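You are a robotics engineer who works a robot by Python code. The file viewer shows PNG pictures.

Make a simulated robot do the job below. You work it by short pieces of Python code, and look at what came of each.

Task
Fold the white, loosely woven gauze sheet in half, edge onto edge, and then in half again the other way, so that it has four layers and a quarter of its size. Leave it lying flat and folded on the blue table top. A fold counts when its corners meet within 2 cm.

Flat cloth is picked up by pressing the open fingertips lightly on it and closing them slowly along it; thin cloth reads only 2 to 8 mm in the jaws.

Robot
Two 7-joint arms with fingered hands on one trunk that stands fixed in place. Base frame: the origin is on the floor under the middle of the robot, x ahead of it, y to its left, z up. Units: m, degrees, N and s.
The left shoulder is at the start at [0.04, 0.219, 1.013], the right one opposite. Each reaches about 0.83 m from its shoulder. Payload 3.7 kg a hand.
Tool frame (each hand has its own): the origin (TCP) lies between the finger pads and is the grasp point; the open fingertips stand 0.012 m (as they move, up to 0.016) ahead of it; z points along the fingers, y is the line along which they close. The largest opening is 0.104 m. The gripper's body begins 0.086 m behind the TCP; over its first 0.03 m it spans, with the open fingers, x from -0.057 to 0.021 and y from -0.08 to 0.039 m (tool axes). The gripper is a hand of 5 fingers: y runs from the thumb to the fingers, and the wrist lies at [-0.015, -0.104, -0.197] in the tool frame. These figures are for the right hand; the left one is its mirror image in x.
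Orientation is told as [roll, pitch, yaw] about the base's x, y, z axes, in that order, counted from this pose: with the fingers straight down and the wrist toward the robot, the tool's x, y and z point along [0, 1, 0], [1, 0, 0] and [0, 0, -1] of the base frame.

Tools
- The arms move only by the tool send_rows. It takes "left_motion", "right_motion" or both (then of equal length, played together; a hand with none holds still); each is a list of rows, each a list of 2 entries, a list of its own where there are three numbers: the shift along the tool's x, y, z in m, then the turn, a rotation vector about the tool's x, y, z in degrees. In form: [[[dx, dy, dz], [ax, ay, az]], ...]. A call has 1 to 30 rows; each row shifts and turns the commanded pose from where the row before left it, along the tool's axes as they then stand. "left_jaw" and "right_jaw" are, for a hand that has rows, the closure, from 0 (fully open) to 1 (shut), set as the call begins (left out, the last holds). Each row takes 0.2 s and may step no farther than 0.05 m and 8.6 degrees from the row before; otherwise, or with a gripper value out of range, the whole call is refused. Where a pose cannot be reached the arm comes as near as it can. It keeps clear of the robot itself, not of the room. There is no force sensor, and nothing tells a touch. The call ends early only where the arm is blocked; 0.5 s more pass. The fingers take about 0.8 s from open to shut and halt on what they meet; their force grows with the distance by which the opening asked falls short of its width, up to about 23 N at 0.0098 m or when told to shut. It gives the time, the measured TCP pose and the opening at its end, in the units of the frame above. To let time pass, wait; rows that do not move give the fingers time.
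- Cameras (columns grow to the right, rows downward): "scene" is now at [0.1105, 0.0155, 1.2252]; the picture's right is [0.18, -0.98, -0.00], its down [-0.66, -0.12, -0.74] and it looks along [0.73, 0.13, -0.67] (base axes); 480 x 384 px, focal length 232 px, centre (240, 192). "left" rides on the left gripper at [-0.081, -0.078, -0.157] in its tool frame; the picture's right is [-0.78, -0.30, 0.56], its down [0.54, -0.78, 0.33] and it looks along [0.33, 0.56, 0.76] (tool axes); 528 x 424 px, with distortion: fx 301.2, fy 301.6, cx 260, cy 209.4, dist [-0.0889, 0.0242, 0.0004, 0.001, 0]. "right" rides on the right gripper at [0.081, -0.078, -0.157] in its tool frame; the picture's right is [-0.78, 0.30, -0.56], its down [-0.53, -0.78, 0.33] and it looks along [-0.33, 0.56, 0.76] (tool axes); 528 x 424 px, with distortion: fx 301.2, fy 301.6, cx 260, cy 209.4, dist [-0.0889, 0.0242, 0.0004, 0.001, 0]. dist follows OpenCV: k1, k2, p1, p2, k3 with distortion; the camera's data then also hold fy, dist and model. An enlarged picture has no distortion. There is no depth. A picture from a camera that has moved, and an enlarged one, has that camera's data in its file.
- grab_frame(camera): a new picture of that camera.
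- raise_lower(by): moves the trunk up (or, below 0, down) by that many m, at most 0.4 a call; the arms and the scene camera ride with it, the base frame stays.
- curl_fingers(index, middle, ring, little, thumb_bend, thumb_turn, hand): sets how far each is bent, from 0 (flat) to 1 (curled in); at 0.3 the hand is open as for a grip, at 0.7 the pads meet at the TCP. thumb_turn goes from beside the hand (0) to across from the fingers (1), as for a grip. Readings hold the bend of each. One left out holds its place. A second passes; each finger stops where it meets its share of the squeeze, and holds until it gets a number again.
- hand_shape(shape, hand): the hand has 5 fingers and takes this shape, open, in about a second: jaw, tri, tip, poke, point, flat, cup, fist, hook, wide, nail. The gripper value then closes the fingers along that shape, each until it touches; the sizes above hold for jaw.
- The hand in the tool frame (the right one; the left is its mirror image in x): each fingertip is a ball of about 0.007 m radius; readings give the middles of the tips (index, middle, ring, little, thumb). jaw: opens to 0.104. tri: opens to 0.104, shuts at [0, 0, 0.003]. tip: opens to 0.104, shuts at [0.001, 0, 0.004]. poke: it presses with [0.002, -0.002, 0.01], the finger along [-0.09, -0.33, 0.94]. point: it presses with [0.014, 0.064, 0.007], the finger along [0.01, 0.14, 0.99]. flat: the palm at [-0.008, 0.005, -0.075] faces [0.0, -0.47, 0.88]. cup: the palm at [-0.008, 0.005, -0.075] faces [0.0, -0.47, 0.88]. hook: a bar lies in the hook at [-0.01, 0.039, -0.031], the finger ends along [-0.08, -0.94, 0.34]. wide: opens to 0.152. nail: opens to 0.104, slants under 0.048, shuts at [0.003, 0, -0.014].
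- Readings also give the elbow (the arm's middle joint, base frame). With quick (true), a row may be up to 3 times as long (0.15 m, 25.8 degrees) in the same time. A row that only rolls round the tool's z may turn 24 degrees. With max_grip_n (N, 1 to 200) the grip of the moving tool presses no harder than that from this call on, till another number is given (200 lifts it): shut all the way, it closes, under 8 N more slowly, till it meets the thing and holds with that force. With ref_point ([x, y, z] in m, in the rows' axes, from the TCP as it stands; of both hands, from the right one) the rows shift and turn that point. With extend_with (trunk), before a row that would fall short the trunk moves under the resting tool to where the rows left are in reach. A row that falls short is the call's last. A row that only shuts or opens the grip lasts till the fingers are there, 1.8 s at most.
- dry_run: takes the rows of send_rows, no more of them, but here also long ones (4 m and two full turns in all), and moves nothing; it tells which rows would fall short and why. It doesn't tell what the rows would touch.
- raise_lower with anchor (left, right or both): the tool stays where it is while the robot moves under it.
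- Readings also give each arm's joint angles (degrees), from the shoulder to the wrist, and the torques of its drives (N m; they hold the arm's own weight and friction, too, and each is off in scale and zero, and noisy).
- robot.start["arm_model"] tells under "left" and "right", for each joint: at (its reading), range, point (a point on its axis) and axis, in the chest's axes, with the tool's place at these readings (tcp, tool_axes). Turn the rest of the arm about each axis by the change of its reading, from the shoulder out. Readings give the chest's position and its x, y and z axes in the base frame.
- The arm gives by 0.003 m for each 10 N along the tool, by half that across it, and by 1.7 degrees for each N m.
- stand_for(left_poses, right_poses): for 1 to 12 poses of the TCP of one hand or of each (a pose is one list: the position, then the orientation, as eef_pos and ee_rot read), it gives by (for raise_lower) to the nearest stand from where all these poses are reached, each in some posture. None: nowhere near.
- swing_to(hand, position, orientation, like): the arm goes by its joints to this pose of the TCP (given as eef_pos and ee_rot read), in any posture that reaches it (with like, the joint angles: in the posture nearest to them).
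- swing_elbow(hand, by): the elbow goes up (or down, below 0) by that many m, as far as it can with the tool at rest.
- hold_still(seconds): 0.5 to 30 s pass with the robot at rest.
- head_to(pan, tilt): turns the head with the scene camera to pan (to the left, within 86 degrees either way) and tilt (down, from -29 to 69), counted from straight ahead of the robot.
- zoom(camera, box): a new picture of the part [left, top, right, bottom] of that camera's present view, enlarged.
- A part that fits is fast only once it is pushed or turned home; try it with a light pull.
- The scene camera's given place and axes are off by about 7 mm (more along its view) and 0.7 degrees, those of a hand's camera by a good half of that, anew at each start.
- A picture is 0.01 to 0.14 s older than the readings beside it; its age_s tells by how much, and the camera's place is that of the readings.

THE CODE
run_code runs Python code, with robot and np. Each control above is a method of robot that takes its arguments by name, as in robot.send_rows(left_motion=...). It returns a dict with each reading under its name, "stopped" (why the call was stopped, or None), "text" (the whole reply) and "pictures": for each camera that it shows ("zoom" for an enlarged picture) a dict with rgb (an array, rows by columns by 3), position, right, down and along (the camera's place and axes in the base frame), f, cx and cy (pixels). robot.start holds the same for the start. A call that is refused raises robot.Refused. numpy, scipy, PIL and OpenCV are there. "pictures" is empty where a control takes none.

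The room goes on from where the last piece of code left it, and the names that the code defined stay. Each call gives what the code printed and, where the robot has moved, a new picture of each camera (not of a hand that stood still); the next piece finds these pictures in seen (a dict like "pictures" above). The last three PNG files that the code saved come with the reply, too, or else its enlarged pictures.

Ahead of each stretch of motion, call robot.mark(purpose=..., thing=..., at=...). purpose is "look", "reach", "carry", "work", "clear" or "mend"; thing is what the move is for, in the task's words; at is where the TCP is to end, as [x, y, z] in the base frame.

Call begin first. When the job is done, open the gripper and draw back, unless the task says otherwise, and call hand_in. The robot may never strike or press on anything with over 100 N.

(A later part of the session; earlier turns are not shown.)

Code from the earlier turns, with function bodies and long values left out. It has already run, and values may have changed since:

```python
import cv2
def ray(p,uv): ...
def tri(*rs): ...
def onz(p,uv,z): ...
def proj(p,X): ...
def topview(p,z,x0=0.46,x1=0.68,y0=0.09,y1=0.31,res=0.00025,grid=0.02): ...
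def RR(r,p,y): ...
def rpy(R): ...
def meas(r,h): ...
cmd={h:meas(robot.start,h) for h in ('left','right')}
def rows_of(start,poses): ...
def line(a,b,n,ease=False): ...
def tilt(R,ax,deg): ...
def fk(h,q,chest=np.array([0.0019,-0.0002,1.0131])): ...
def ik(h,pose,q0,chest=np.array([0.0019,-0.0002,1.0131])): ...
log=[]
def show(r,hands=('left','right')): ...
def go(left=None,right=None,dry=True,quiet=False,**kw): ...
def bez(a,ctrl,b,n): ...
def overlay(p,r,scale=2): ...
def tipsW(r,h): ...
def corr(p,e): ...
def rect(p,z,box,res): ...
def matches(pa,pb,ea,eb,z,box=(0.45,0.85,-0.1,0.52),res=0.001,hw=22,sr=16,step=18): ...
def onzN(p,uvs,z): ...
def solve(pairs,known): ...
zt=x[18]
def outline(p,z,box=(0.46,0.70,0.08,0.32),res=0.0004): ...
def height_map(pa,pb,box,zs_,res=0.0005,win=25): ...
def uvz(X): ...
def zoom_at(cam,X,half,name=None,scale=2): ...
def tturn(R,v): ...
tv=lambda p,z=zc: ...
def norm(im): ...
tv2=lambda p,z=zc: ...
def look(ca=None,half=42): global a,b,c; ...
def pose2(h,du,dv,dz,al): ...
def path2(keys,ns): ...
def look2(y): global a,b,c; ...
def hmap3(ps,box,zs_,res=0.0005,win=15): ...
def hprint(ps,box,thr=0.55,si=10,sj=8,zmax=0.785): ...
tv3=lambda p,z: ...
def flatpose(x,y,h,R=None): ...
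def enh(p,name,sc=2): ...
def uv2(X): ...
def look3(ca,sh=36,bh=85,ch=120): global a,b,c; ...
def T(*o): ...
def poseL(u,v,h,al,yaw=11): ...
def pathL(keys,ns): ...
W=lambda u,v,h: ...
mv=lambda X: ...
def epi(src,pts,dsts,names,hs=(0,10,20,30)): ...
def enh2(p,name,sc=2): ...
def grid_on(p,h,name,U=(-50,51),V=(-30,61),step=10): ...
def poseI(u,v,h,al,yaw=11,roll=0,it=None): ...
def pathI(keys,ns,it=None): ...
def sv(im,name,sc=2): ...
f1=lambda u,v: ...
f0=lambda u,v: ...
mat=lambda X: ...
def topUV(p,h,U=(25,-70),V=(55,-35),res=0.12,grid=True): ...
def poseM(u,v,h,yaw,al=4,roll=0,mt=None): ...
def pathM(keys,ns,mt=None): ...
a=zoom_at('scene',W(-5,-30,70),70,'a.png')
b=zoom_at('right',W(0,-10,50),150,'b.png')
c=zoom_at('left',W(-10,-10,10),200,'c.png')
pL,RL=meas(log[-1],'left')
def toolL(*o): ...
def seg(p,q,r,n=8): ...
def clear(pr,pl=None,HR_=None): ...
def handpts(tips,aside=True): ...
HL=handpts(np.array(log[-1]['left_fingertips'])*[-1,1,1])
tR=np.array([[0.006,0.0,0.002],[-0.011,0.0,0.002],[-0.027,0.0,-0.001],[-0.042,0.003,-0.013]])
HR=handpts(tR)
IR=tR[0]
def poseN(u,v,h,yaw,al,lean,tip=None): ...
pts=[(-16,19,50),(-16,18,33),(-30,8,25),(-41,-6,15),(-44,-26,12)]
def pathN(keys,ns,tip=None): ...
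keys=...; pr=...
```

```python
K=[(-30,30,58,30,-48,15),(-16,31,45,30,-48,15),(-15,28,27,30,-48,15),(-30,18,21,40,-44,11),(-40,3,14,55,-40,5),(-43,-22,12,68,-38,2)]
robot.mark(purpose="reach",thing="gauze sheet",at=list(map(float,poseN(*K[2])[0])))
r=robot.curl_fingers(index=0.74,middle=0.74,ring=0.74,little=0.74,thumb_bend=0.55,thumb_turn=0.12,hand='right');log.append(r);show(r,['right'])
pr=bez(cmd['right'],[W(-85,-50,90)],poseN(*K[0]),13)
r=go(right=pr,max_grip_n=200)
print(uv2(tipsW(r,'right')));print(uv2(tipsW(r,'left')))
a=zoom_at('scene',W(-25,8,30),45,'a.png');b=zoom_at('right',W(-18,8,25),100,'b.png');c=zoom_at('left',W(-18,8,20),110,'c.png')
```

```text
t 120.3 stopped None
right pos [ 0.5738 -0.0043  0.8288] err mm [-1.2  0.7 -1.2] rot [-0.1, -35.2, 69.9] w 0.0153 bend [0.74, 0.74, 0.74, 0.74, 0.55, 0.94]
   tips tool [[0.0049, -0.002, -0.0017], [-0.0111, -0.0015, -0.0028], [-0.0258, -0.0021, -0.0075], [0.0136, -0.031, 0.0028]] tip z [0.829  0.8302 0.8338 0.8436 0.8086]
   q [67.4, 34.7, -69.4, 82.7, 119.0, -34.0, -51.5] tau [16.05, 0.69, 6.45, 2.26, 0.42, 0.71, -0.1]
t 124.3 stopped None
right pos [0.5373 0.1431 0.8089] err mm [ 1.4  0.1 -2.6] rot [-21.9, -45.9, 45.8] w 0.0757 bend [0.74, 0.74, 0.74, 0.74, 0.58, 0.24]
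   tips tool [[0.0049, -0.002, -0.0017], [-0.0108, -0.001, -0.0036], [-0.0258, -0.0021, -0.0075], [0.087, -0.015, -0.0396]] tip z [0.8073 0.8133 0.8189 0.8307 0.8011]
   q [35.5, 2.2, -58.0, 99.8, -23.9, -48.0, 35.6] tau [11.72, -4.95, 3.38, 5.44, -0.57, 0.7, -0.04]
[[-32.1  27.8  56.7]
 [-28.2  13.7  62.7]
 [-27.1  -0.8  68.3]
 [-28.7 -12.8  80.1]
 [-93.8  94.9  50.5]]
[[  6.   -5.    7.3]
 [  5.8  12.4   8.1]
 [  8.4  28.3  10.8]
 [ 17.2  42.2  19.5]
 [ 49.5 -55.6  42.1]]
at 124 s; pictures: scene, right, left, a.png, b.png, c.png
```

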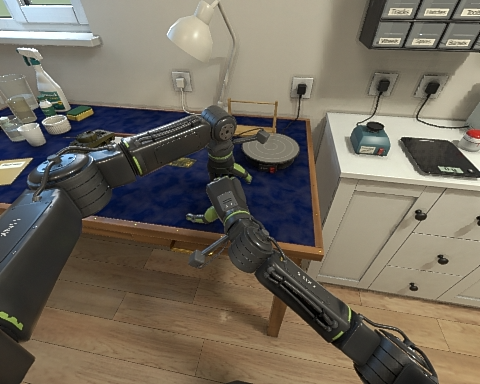

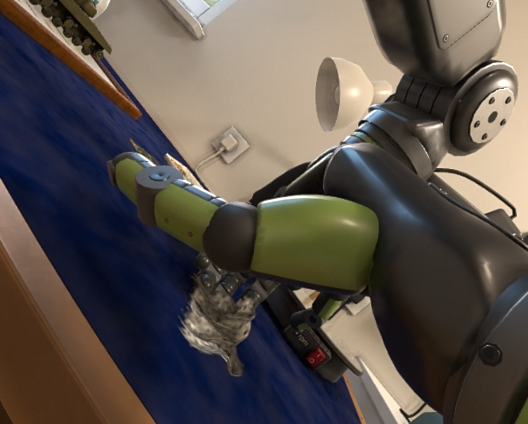

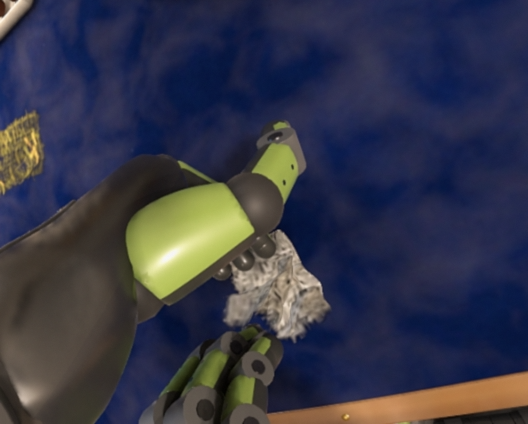

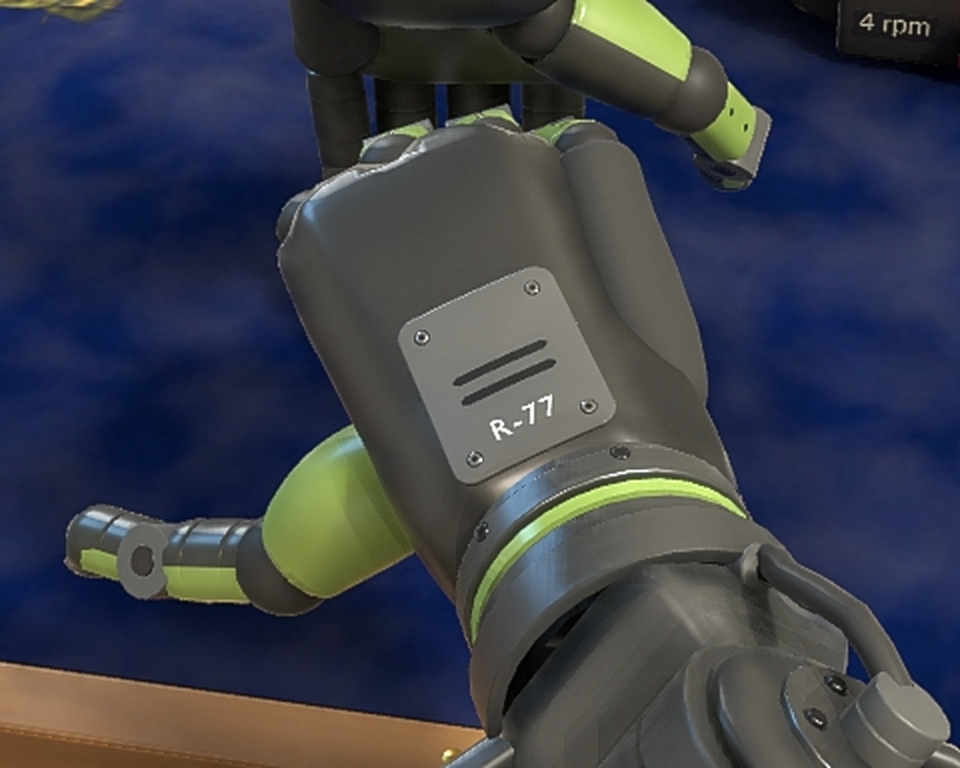

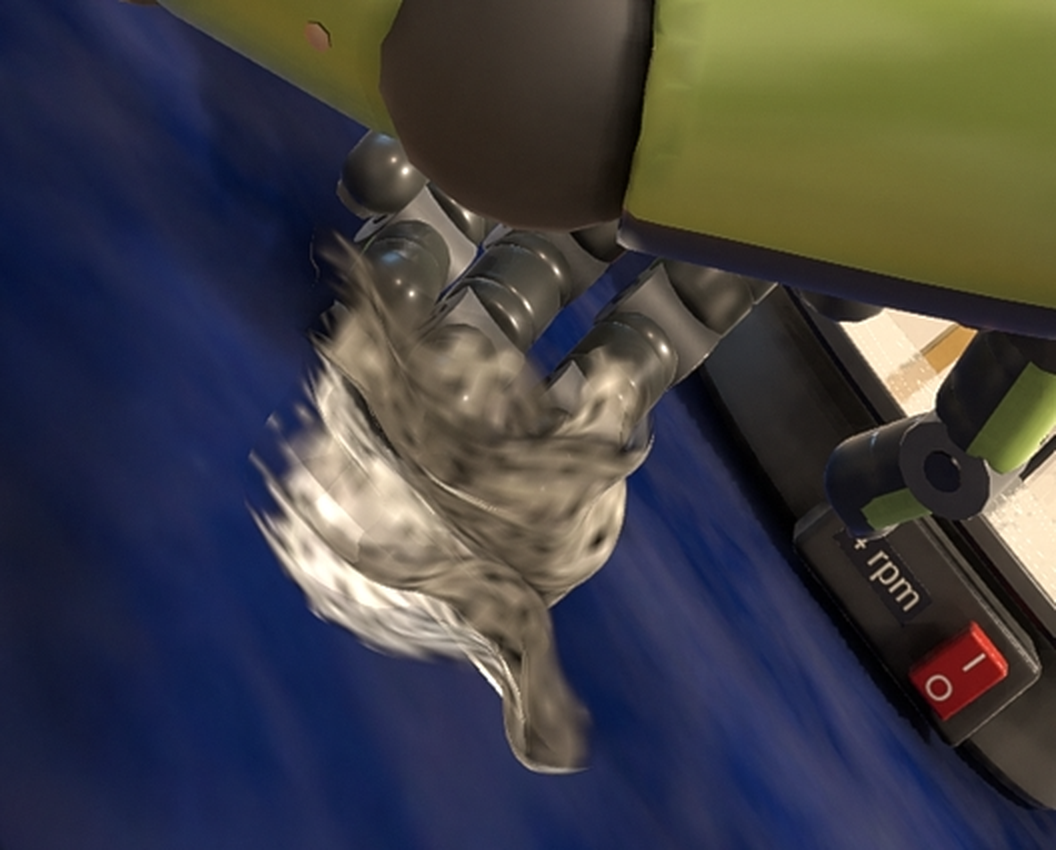

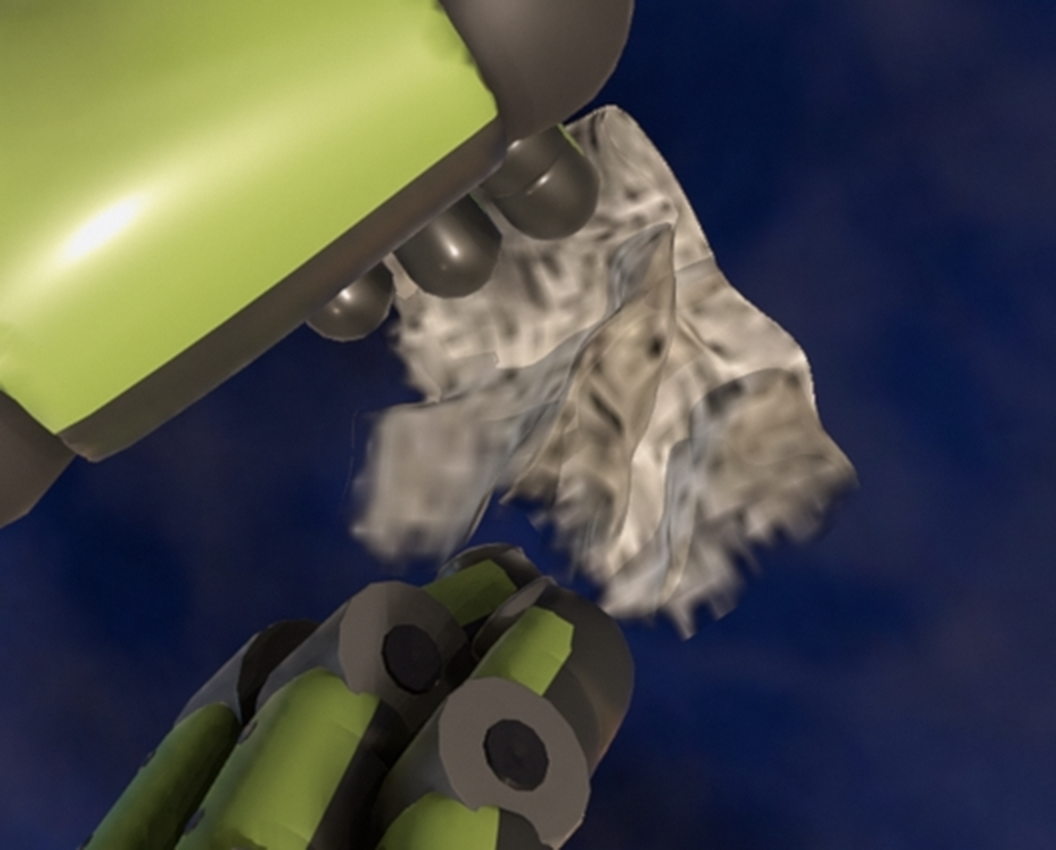

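```python
tR=np.array(log[-1]['right_fingertips'])[:4];IR=tR[0];HR=handpts(tR)
k0=(*uv2(cmd['right'][0]+cmd['right'][1]@IR)[0],30,-48,15);print(k0)
K=[k0,(-19,39,47,30,-48,15),(-13,38,36,30,-48,15),(-13,36,26,30,-48,15),(-27,27,20,38,-45,12)]
pr=pathN(K,[2,2,2,4])
print([clear(P)[0] for P in pr])
for k in K: P=poseN(*k);print(uv2(P[0]+np.array(log[-1]['right_fingertips'])@P[1].T).round().tolist())
assert min(clear(P)[0] for P in pr)>5
robot.mark(purpose="work",thing="gauze sheet",at=list(map(float,pr[-1][0])))
r=go(right=pr)
print(uv2(tipsW(r,'right')));print(uv2(tipsW(r,'left')))
b=zoom_at('right',W(-25,5,18),90,'b.png');c=zoom_at('left',W(-22,5,15),100,'c.png')
```

```text
(np.float64(-33.6), np.float64(27.9), np.float64(59.2), 30, -48, 15)
[15, 12, 14, 14, 13, 9, 11, 12, 12, 14]
[[-34.0, 28.0, 59.0], [-30.0, 14.0, 65.0], [-28.0, -1.0, 71.0], [-30.0, -13.0, 83.0], [-96.0, 95.0, 53.0]]
[[-19.0, 39.0, 47.0], [-15.0, 25.0, 53.0], [-14.0, 10.0, 59.0], [-15.0, -2.0, 70.0], [-81.0, 106.0, 41.0]]
[[-13.0, 38.0, 36.0], [-9.0, 24.0, 42.0], [-8.0, 10.0, 48.0], [-9.0, -3.0, 59.0], [-75.0, 105.0, 30.0]]
[[-13.0, 36.0, 26.0], [-9.0, 22.0, 32.0], [-8.0, 8.0, 38.0], [-9.0, -5.0, 49.0], [-75.0, 103.0, 20.0]]
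[[-27.0, 27.0, 20.0], [-21.0, 13.0, 25.0], [-18.0, -1.0, 30.0], [-17.0, -13.0, 42.0], [-97.0, 86.0, 20.0]]
t 126.7 stopped None
right pos [0.5444 0.1431 0.7723] err mm [ 1.5 -0.8  0.5] rot [-16.8, -44.2, 49.6] w 0.0882 bend [0.74, 0.74, 0.74, 0.73, 0.55, 0.12]
   tips tool [[0.0049, -0.002, -0.0017], [-0.0108, -0.001, -0.0036], [-0.0258, -0.0021, -0.0075], [0.0949, -0.0082, -0.0539]] tip z [0.7711 0.7763 0.7813 0.7948 0.7839]
   q [37.4, 6.9, -59.3, 95.2, -14.2, -37.4, 36.2] tau [12.53, -3.96, 3.41, 5.02, -0.44, 0.77, -0.05]
[[ -25.7   25.9   20.4]
 [ -19.6   12.3   25.7]
 [ -16.3   -2.    30.7]
 [ -13.9  -14.3   44.2]
 [-105.4   91.9   33.3]]
[[  6.   -5.2   7.3]
 [  5.7  12.2   8.1]
 [  8.3  28.1  10.8]
 [ 17.1  42.1  19.5]
 [ 49.6 -55.7  42.1]]
at 127 s; pictures: scene, right, b.png, c.png
```

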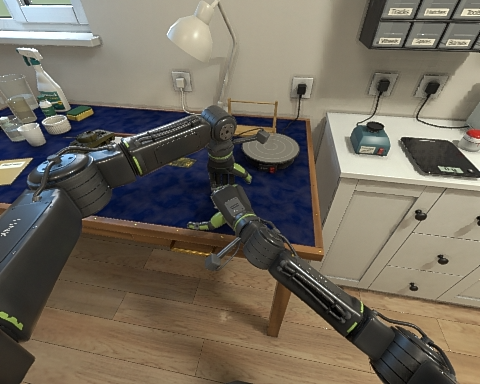

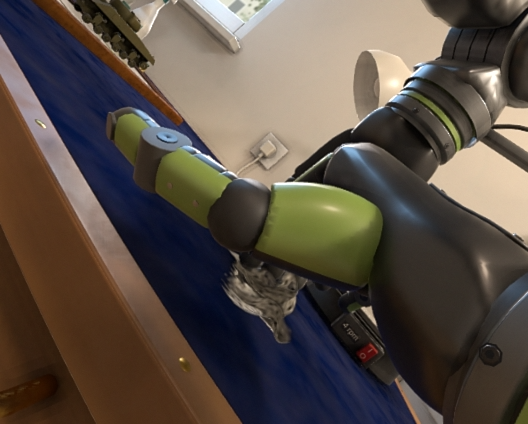

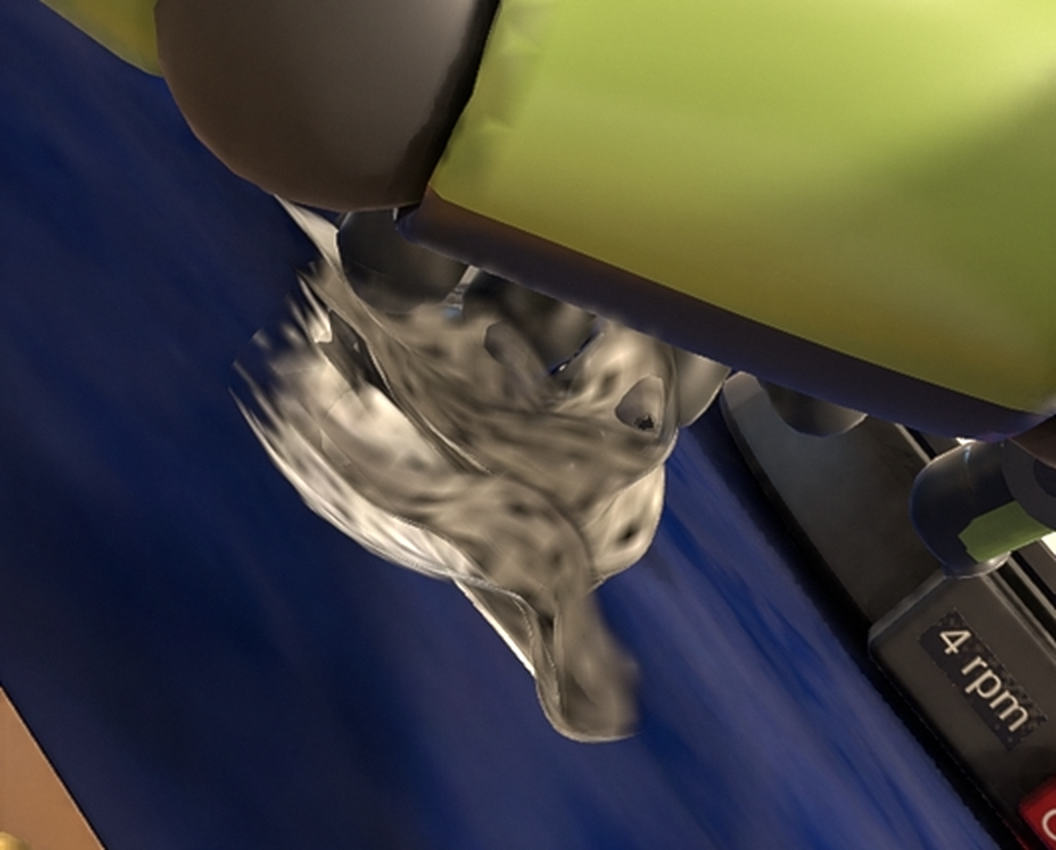

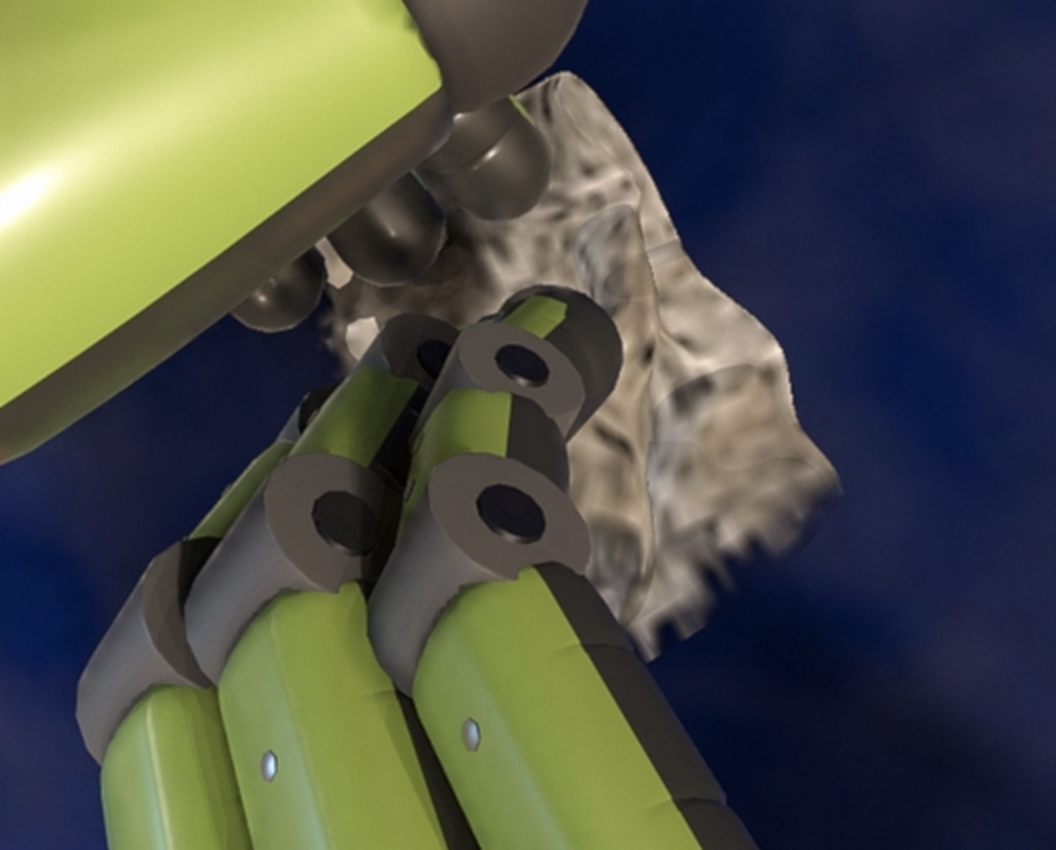

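```python
K=[(-27,27,20,38,-45,12),(-37,14,15,50,-42,6),(-43,-2,13,62,-40,2)]
pr=pathN(K,[4,4])
print([clear(P)[0] for P in pr])
for k in K: P=poseN(*k);print(uv2(P[0]+np.array(log[-1]['right_fingertips'])@P[1].T).round().tolist())
assert min(clear(P)[0] for P in pr)>4
robot.mark(purpose="work",thing="gauze sheet",at=list(map(float,pr[-1][0])))
r=go(right=pr)
print(uv2(tipsW(r,'right')));print(uv2(tipsW(r,'left')))
a=zoom_at('scene',W(-25,8,10),28,'a.png');b=zoom_at('right',W(-25,0,12),90,'b.png');c=zoom_at('left',W(-22,5,15),100,'c.png')
```

```text
[14, 14, 14, 14, 14, 15, 14, 12]
[[-27.0, 27.0, 20.0], [-21.0, 13.0, 25.0], [-18.0, -1.0, 30.0], [-15.0, -13.0, 44.0], [-107.0, 93.0, 33.0]]
[[-37.0, 14.0, 15.0], [-28.0, 2.0, 19.0], [-21.0, -12.0, 22.0], [-15.0, -24.0, 35.0], [-126.0, 62.0, 40.0]]
[[-43.0, -2.0, 13.0], [-31.0, -12.0, 16.0], [-22.0, -24.0, 18.0], [-12.0, -35.0, 30.0], [-138.0, 26.0, 46.0]]
t 129.6 stopped None
right pos [0.5335 0.1135 0.7615] err mm [ 0.2 -1.1 -2.3] rot [-3.0, -40.3, 63.7] w 0.0882 bend [0.74, 0.74, 0.74, 0.73, 0.55, 0.12]
   tips tool [[0.0049, -0.002, -0.0017], [-0.0108, -0.001, -0.0036], [-0.0258, -0.0021, -0.0075], [0.0949, -0.0082, -0.0539]] tip z [0.7613 0.764  0.7669 0.7784 0.7935]
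   q [64.6, 24.4, -85.6, 89.8, 32.6, -7.7, 32.5] tau [14.16, -0.86, 6.6, 2.5, -0.12, 0.88, -0.05]
[[ -43.    -3.    10.7]
 [ -31.2  -13.3   13.4]
 [ -21.8  -25.3   16.3]
 [ -12.4  -36.1   27.8]
 [-138.1   24.9   42.8]]
[[  6.   -5.3   7.3]
 [  5.7  12.1   8.1]
 [  8.3  28.   10.8]
 [ 17.1  42.   19.5]
 [ 48.1 -55.7  41.4]]
at 130 s; pictures: scene, right, a.png, b.png, c.png
```

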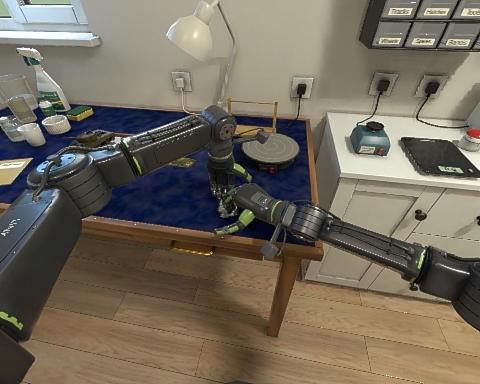

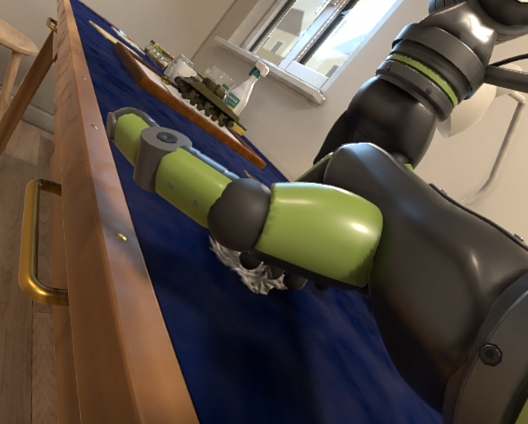

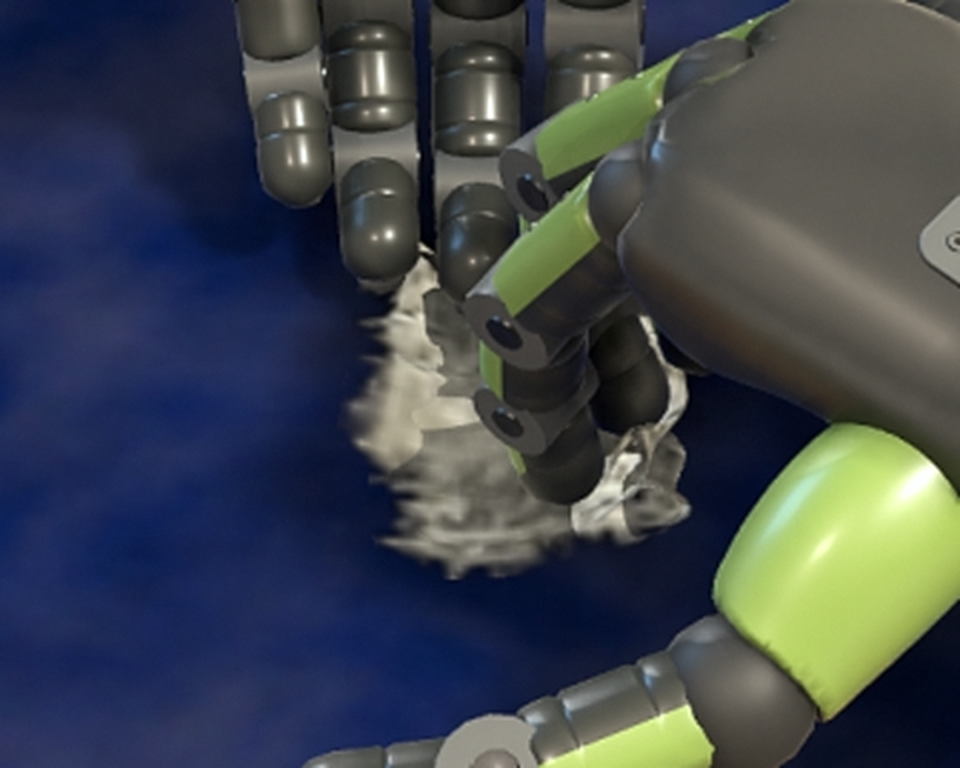

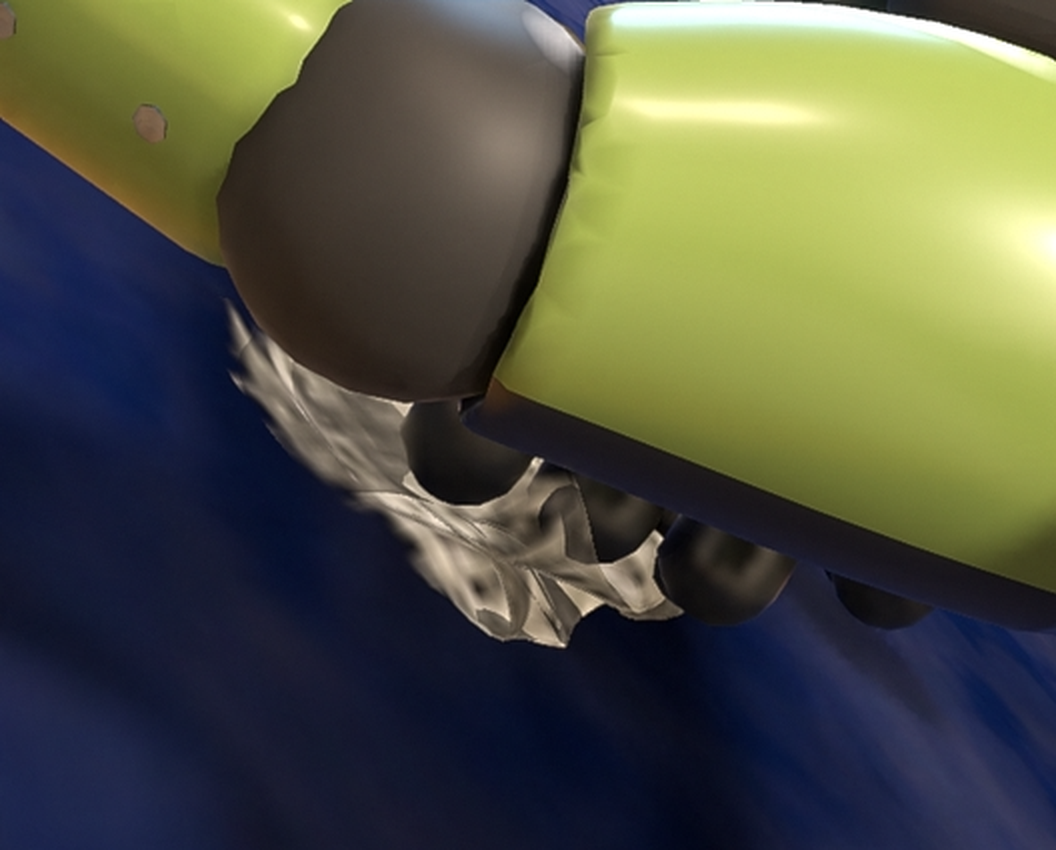

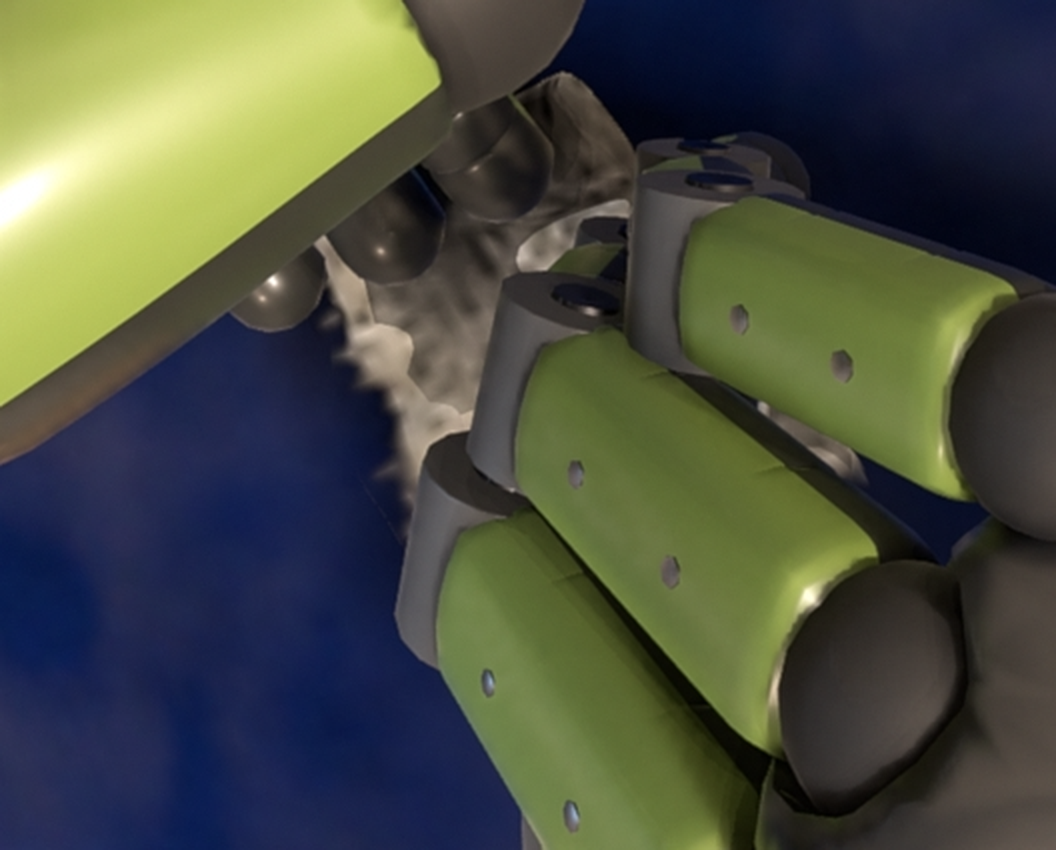

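```python
a=zoom_at('scene',W(-28,5,8),17);enh(a,'a.png');grid_on(a,5,'d.png',U=(-70,21),V=(-40,51));b=zoom_at('right',W(-42,-5,10),55);enh(b,'b.png')
```

```text
at 130 s; pictures: a.png, d.png, b.png
```

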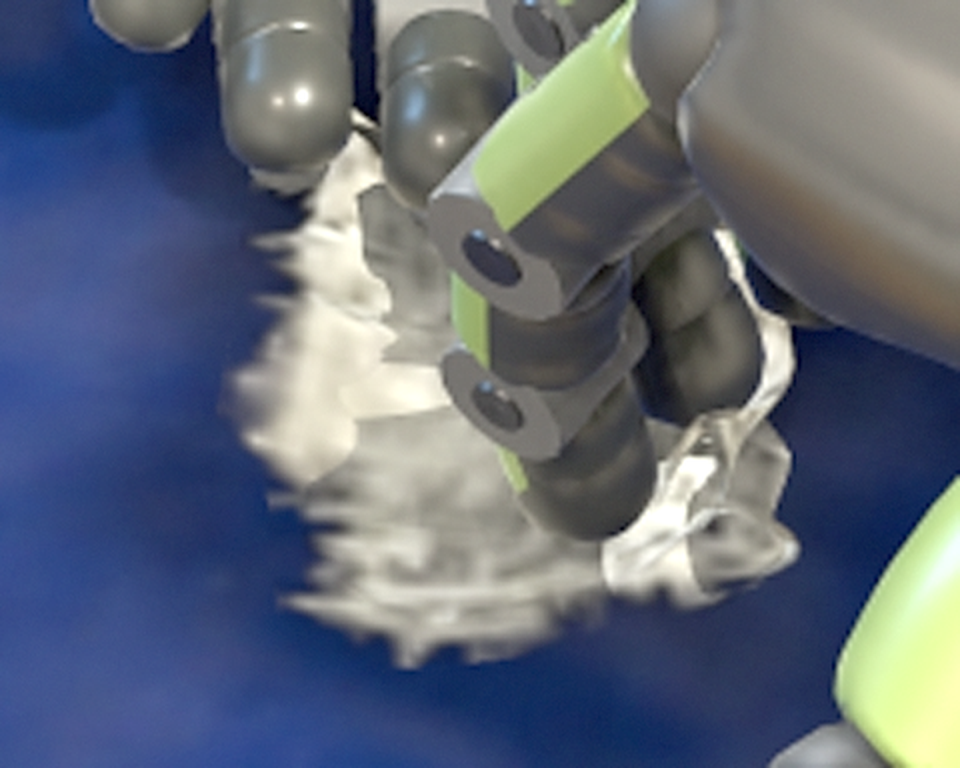

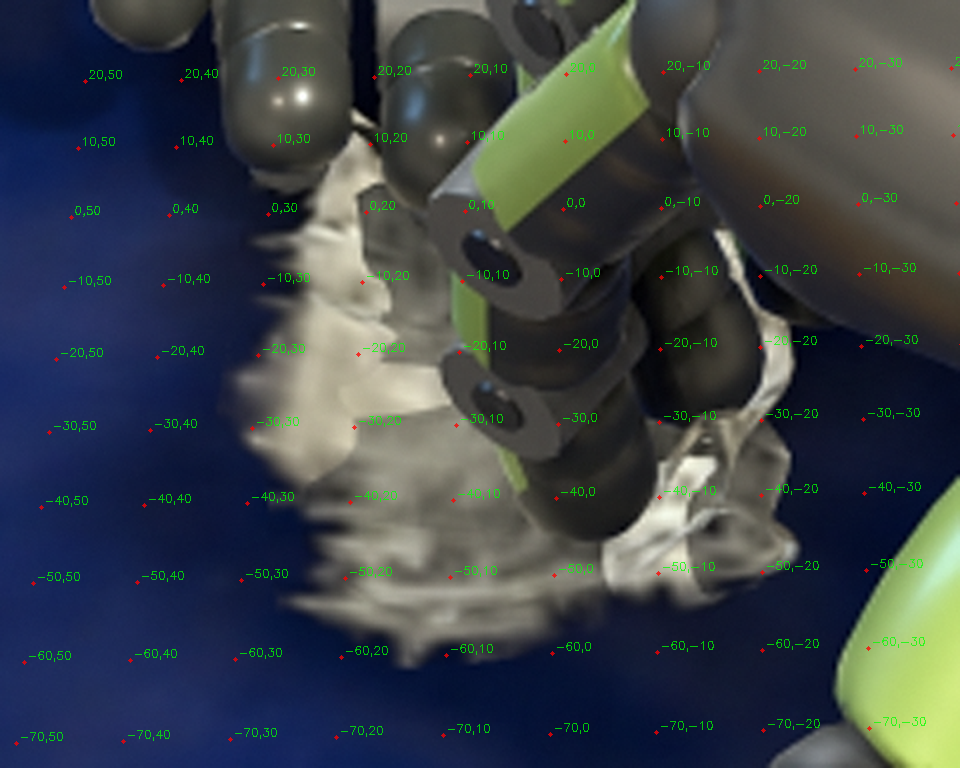

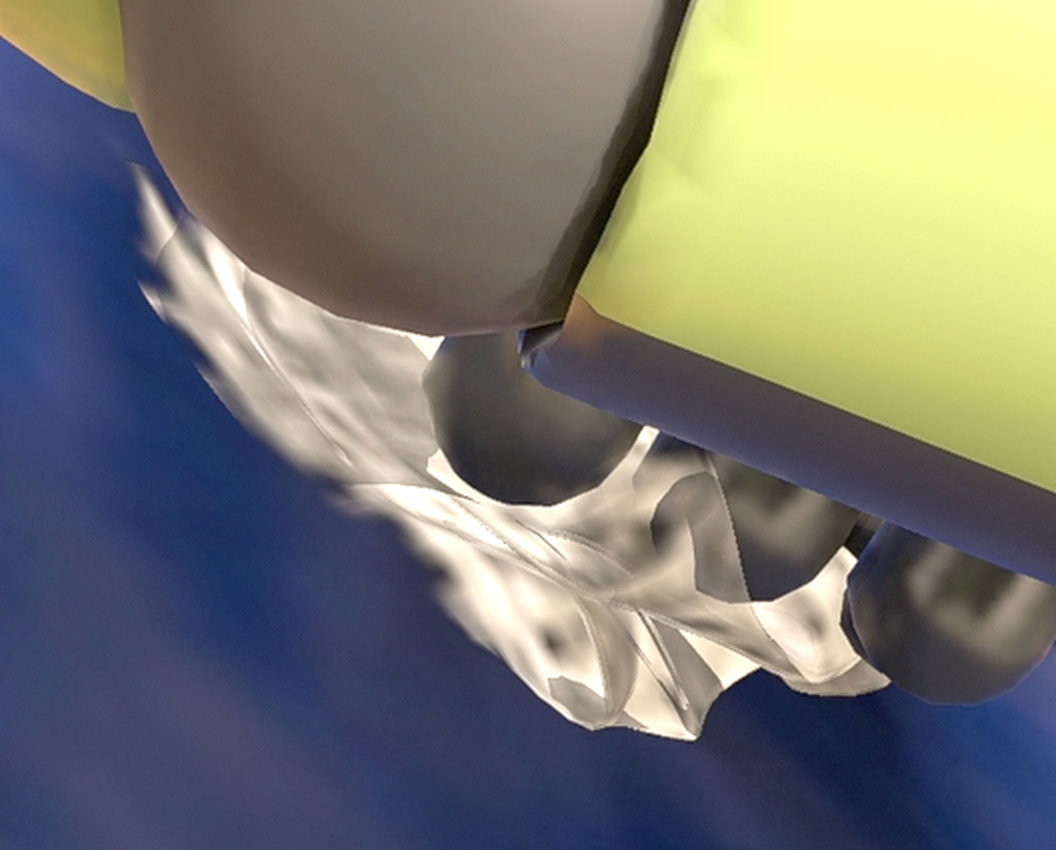

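```python
K=[(-43,-2,13,62,-40,2),(-49,-7,14,62,-42,-5),(-56,-17,14,62,-42,-7),(-61,-27,16,62,-42,-6),(-64,-36,34,62,-41,0)]
pr=pathN(K,[3,3,2,3])
print([clear(P)[0] for P in pr])
for k in K: P=poseN(*k);print(uv2(P[0]+np.array(log[-1]['right_fingertips'])@P[1].T).round().tolist())
assert min(clear(P)[0] for P in pr)>4
robot.mark(purpose="work",thing="gauze sheet",at=list(map(float,pr[-1][0])))
r=go(right=pr)
print(uv2(tipsW(r,'right')));print(uv2(tipsW(r,'left')))
a=zoom_at('scene',W(-25,5,10),20,'a.png');b=zoom_at('right',W(-28,0,10),70,'b.png');c=zoom_at('left',W(-22,5,10),90,'c.png')
```

```text
[14, 15, 18, 20, 23, 26, 28, 31, 30, 29, 30]
[[-43.0, -2.0, 13.0], [-31.0, -12.0, 16.0], [-22.0, -24.0, 18.0], [-12.0, -35.0, 30.0], [-138.0, 26.0, 46.0]]
[[-49.0, -7.0, 14.0], [-37.0, -17.0, 15.0], [-27.0, -30.0, 16.0], [-17.0, -41.0, 25.0], [-141.0, 17.0, 56.0]]
[[-56.0, -17.0, 14.0], [-44.0, -27.0, 14.0], [-34.0, -40.0, 14.0], [-24.0, -52.0, 24.0], [-147.0, 6.0, 59.0]]
[[-61.0, -27.0, 16.0], [-49.0, -37.0, 16.0], [-39.0, -50.0, 17.0], [-29.0, -62.0, 26.0], [-153.0, -4.0, 60.0]]
[[-64.0, -36.0, 34.0], [-52.0, -46.0, 36.0], [-43.0, -58.0, 38.0], [-33.0, -70.0, 49.0], [-158.0, -10.0, 69.0]]
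t 132.3 stopped None
right pos [0.5211 0.0765 0.7837] err mm [ 1.9 -0.7 -0.9] rot [0.0, -41.0, 61.7] w 0.0882 bend [0.74, 0.74, 0.74, 0.73, 0.55, 0.12]
   tips tool [[0.0049, -0.002, -0.0017], [-0.0109, -0.0007, -0.0024], [-0.0258, -0.0021, -0.0075], [0.0949, -0.0082, -0.0539]] tip z [0.7837 0.7851 0.788  0.7989 0.819 ]
   q [66.5, 32.3, -86.1, 97.6, 35.3, -7.1, 34.3] tau [14.48, 0.54, 6.9, 2.41, -0.03, 0.8, -0.03]
[[ -62.3  -37.    33.1]
 [ -49.7  -46.6   34.4]
 [ -41.   -59.4   37.4]
 [ -31.2  -70.6   48.3]
 [-156.6  -10.1   68.4]]
[[  6.1  -5.4   7.3]
 [  5.8  12.    8.1]
 [  8.3  27.9  10.8]
 [ 17.2  41.8  19.5]
 [ 48.2 -55.8  41.4]]
at 132 s; pictures: scene, right, a.png, b.png, c.png
```

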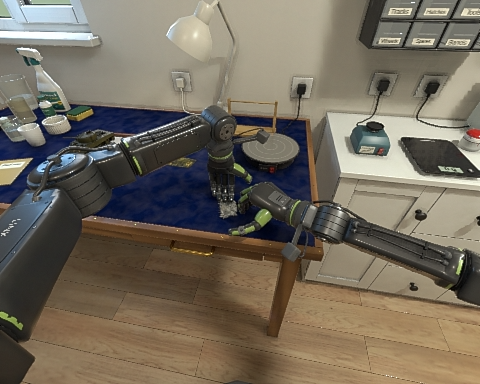

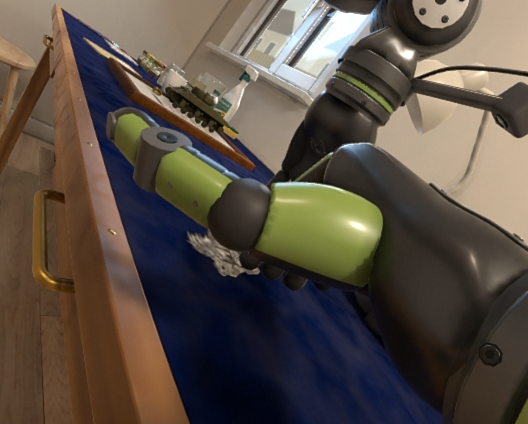

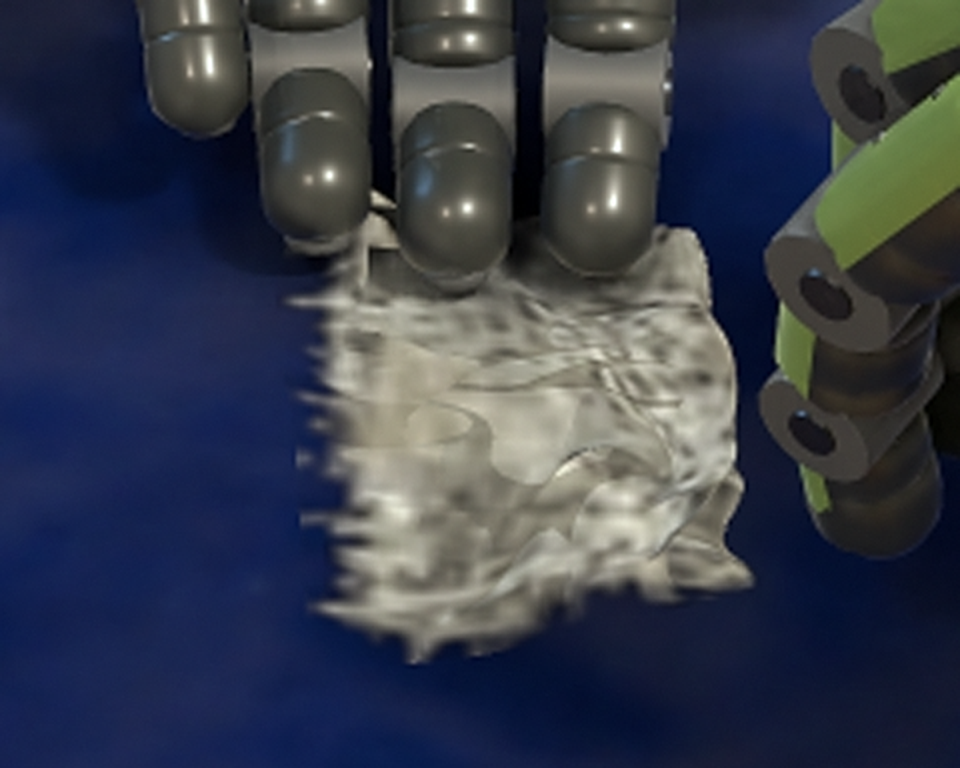

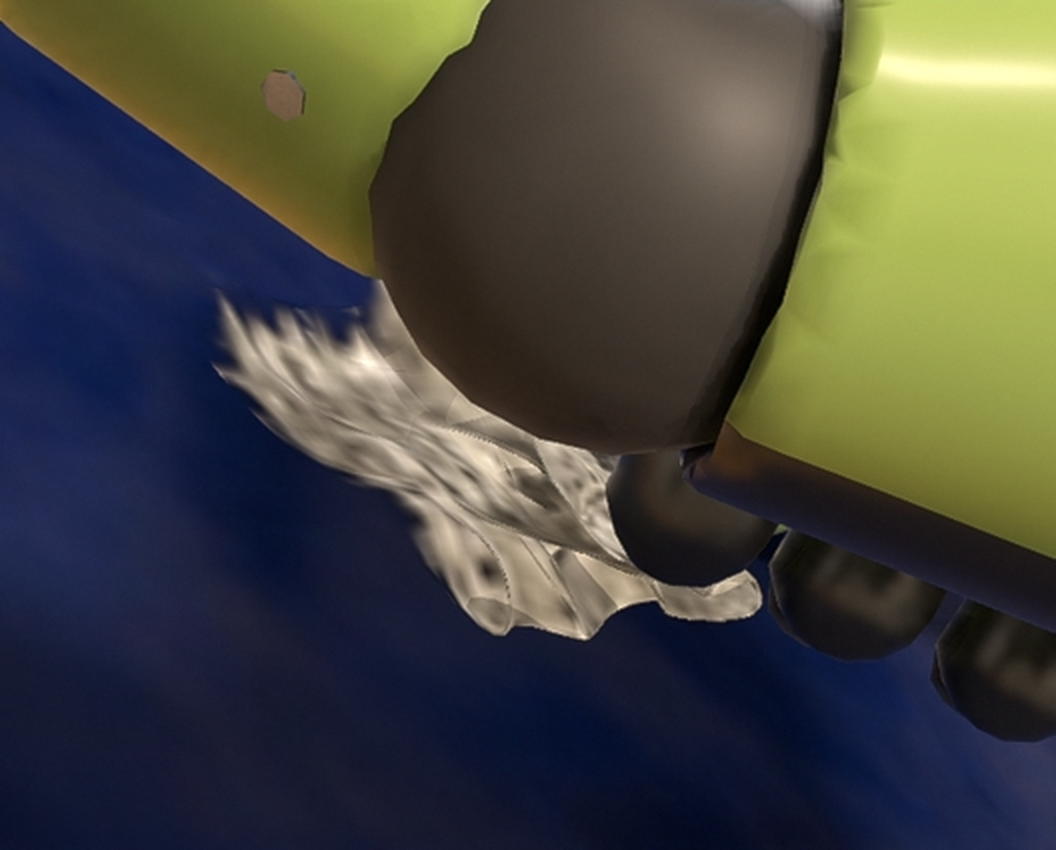

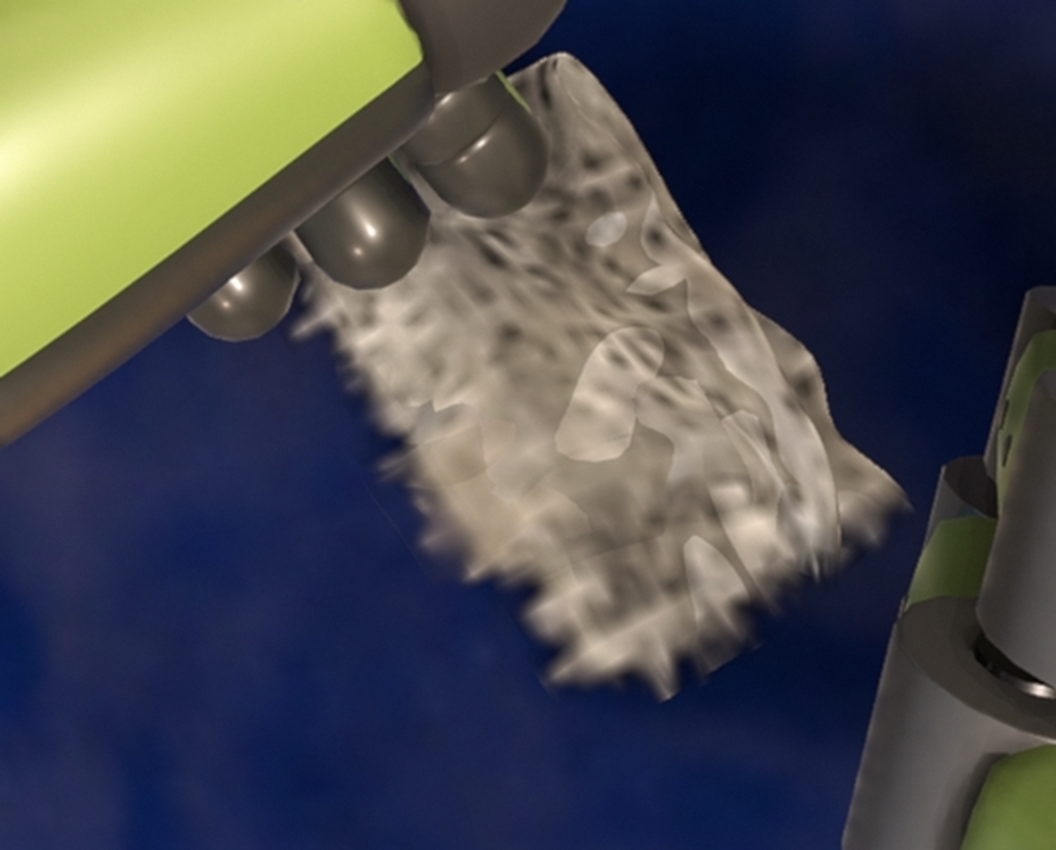

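```python
a=zoom_at('scene',W(-28,3,6),16);c=zoom_at('left',W(-28,3,6),68)
ta=topUV(a,6,U=(15,-68),V=(42,-32),res=0.1);tc=topUV(c,6,U=(15,-68),V=(42,-32),res=0.1)
def cl(im):
    lab=cv2.cvtColor(im,cv2.COLOR_RGB2LAB);lab[...,0]=cv2.createCLAHE(2.0,(3,3)).apply(lab[...,0]);return cv2.cvtColor(lab,cv2.COLOR_LAB2RGB)
sv(np.hstack([cl(ta),cl(tc)]),'top.png',1)
enh2(c,'c.png');enh2(a,'a.png')
```

```text
at 132 s; pictures: top.png, c.png, a.png
```

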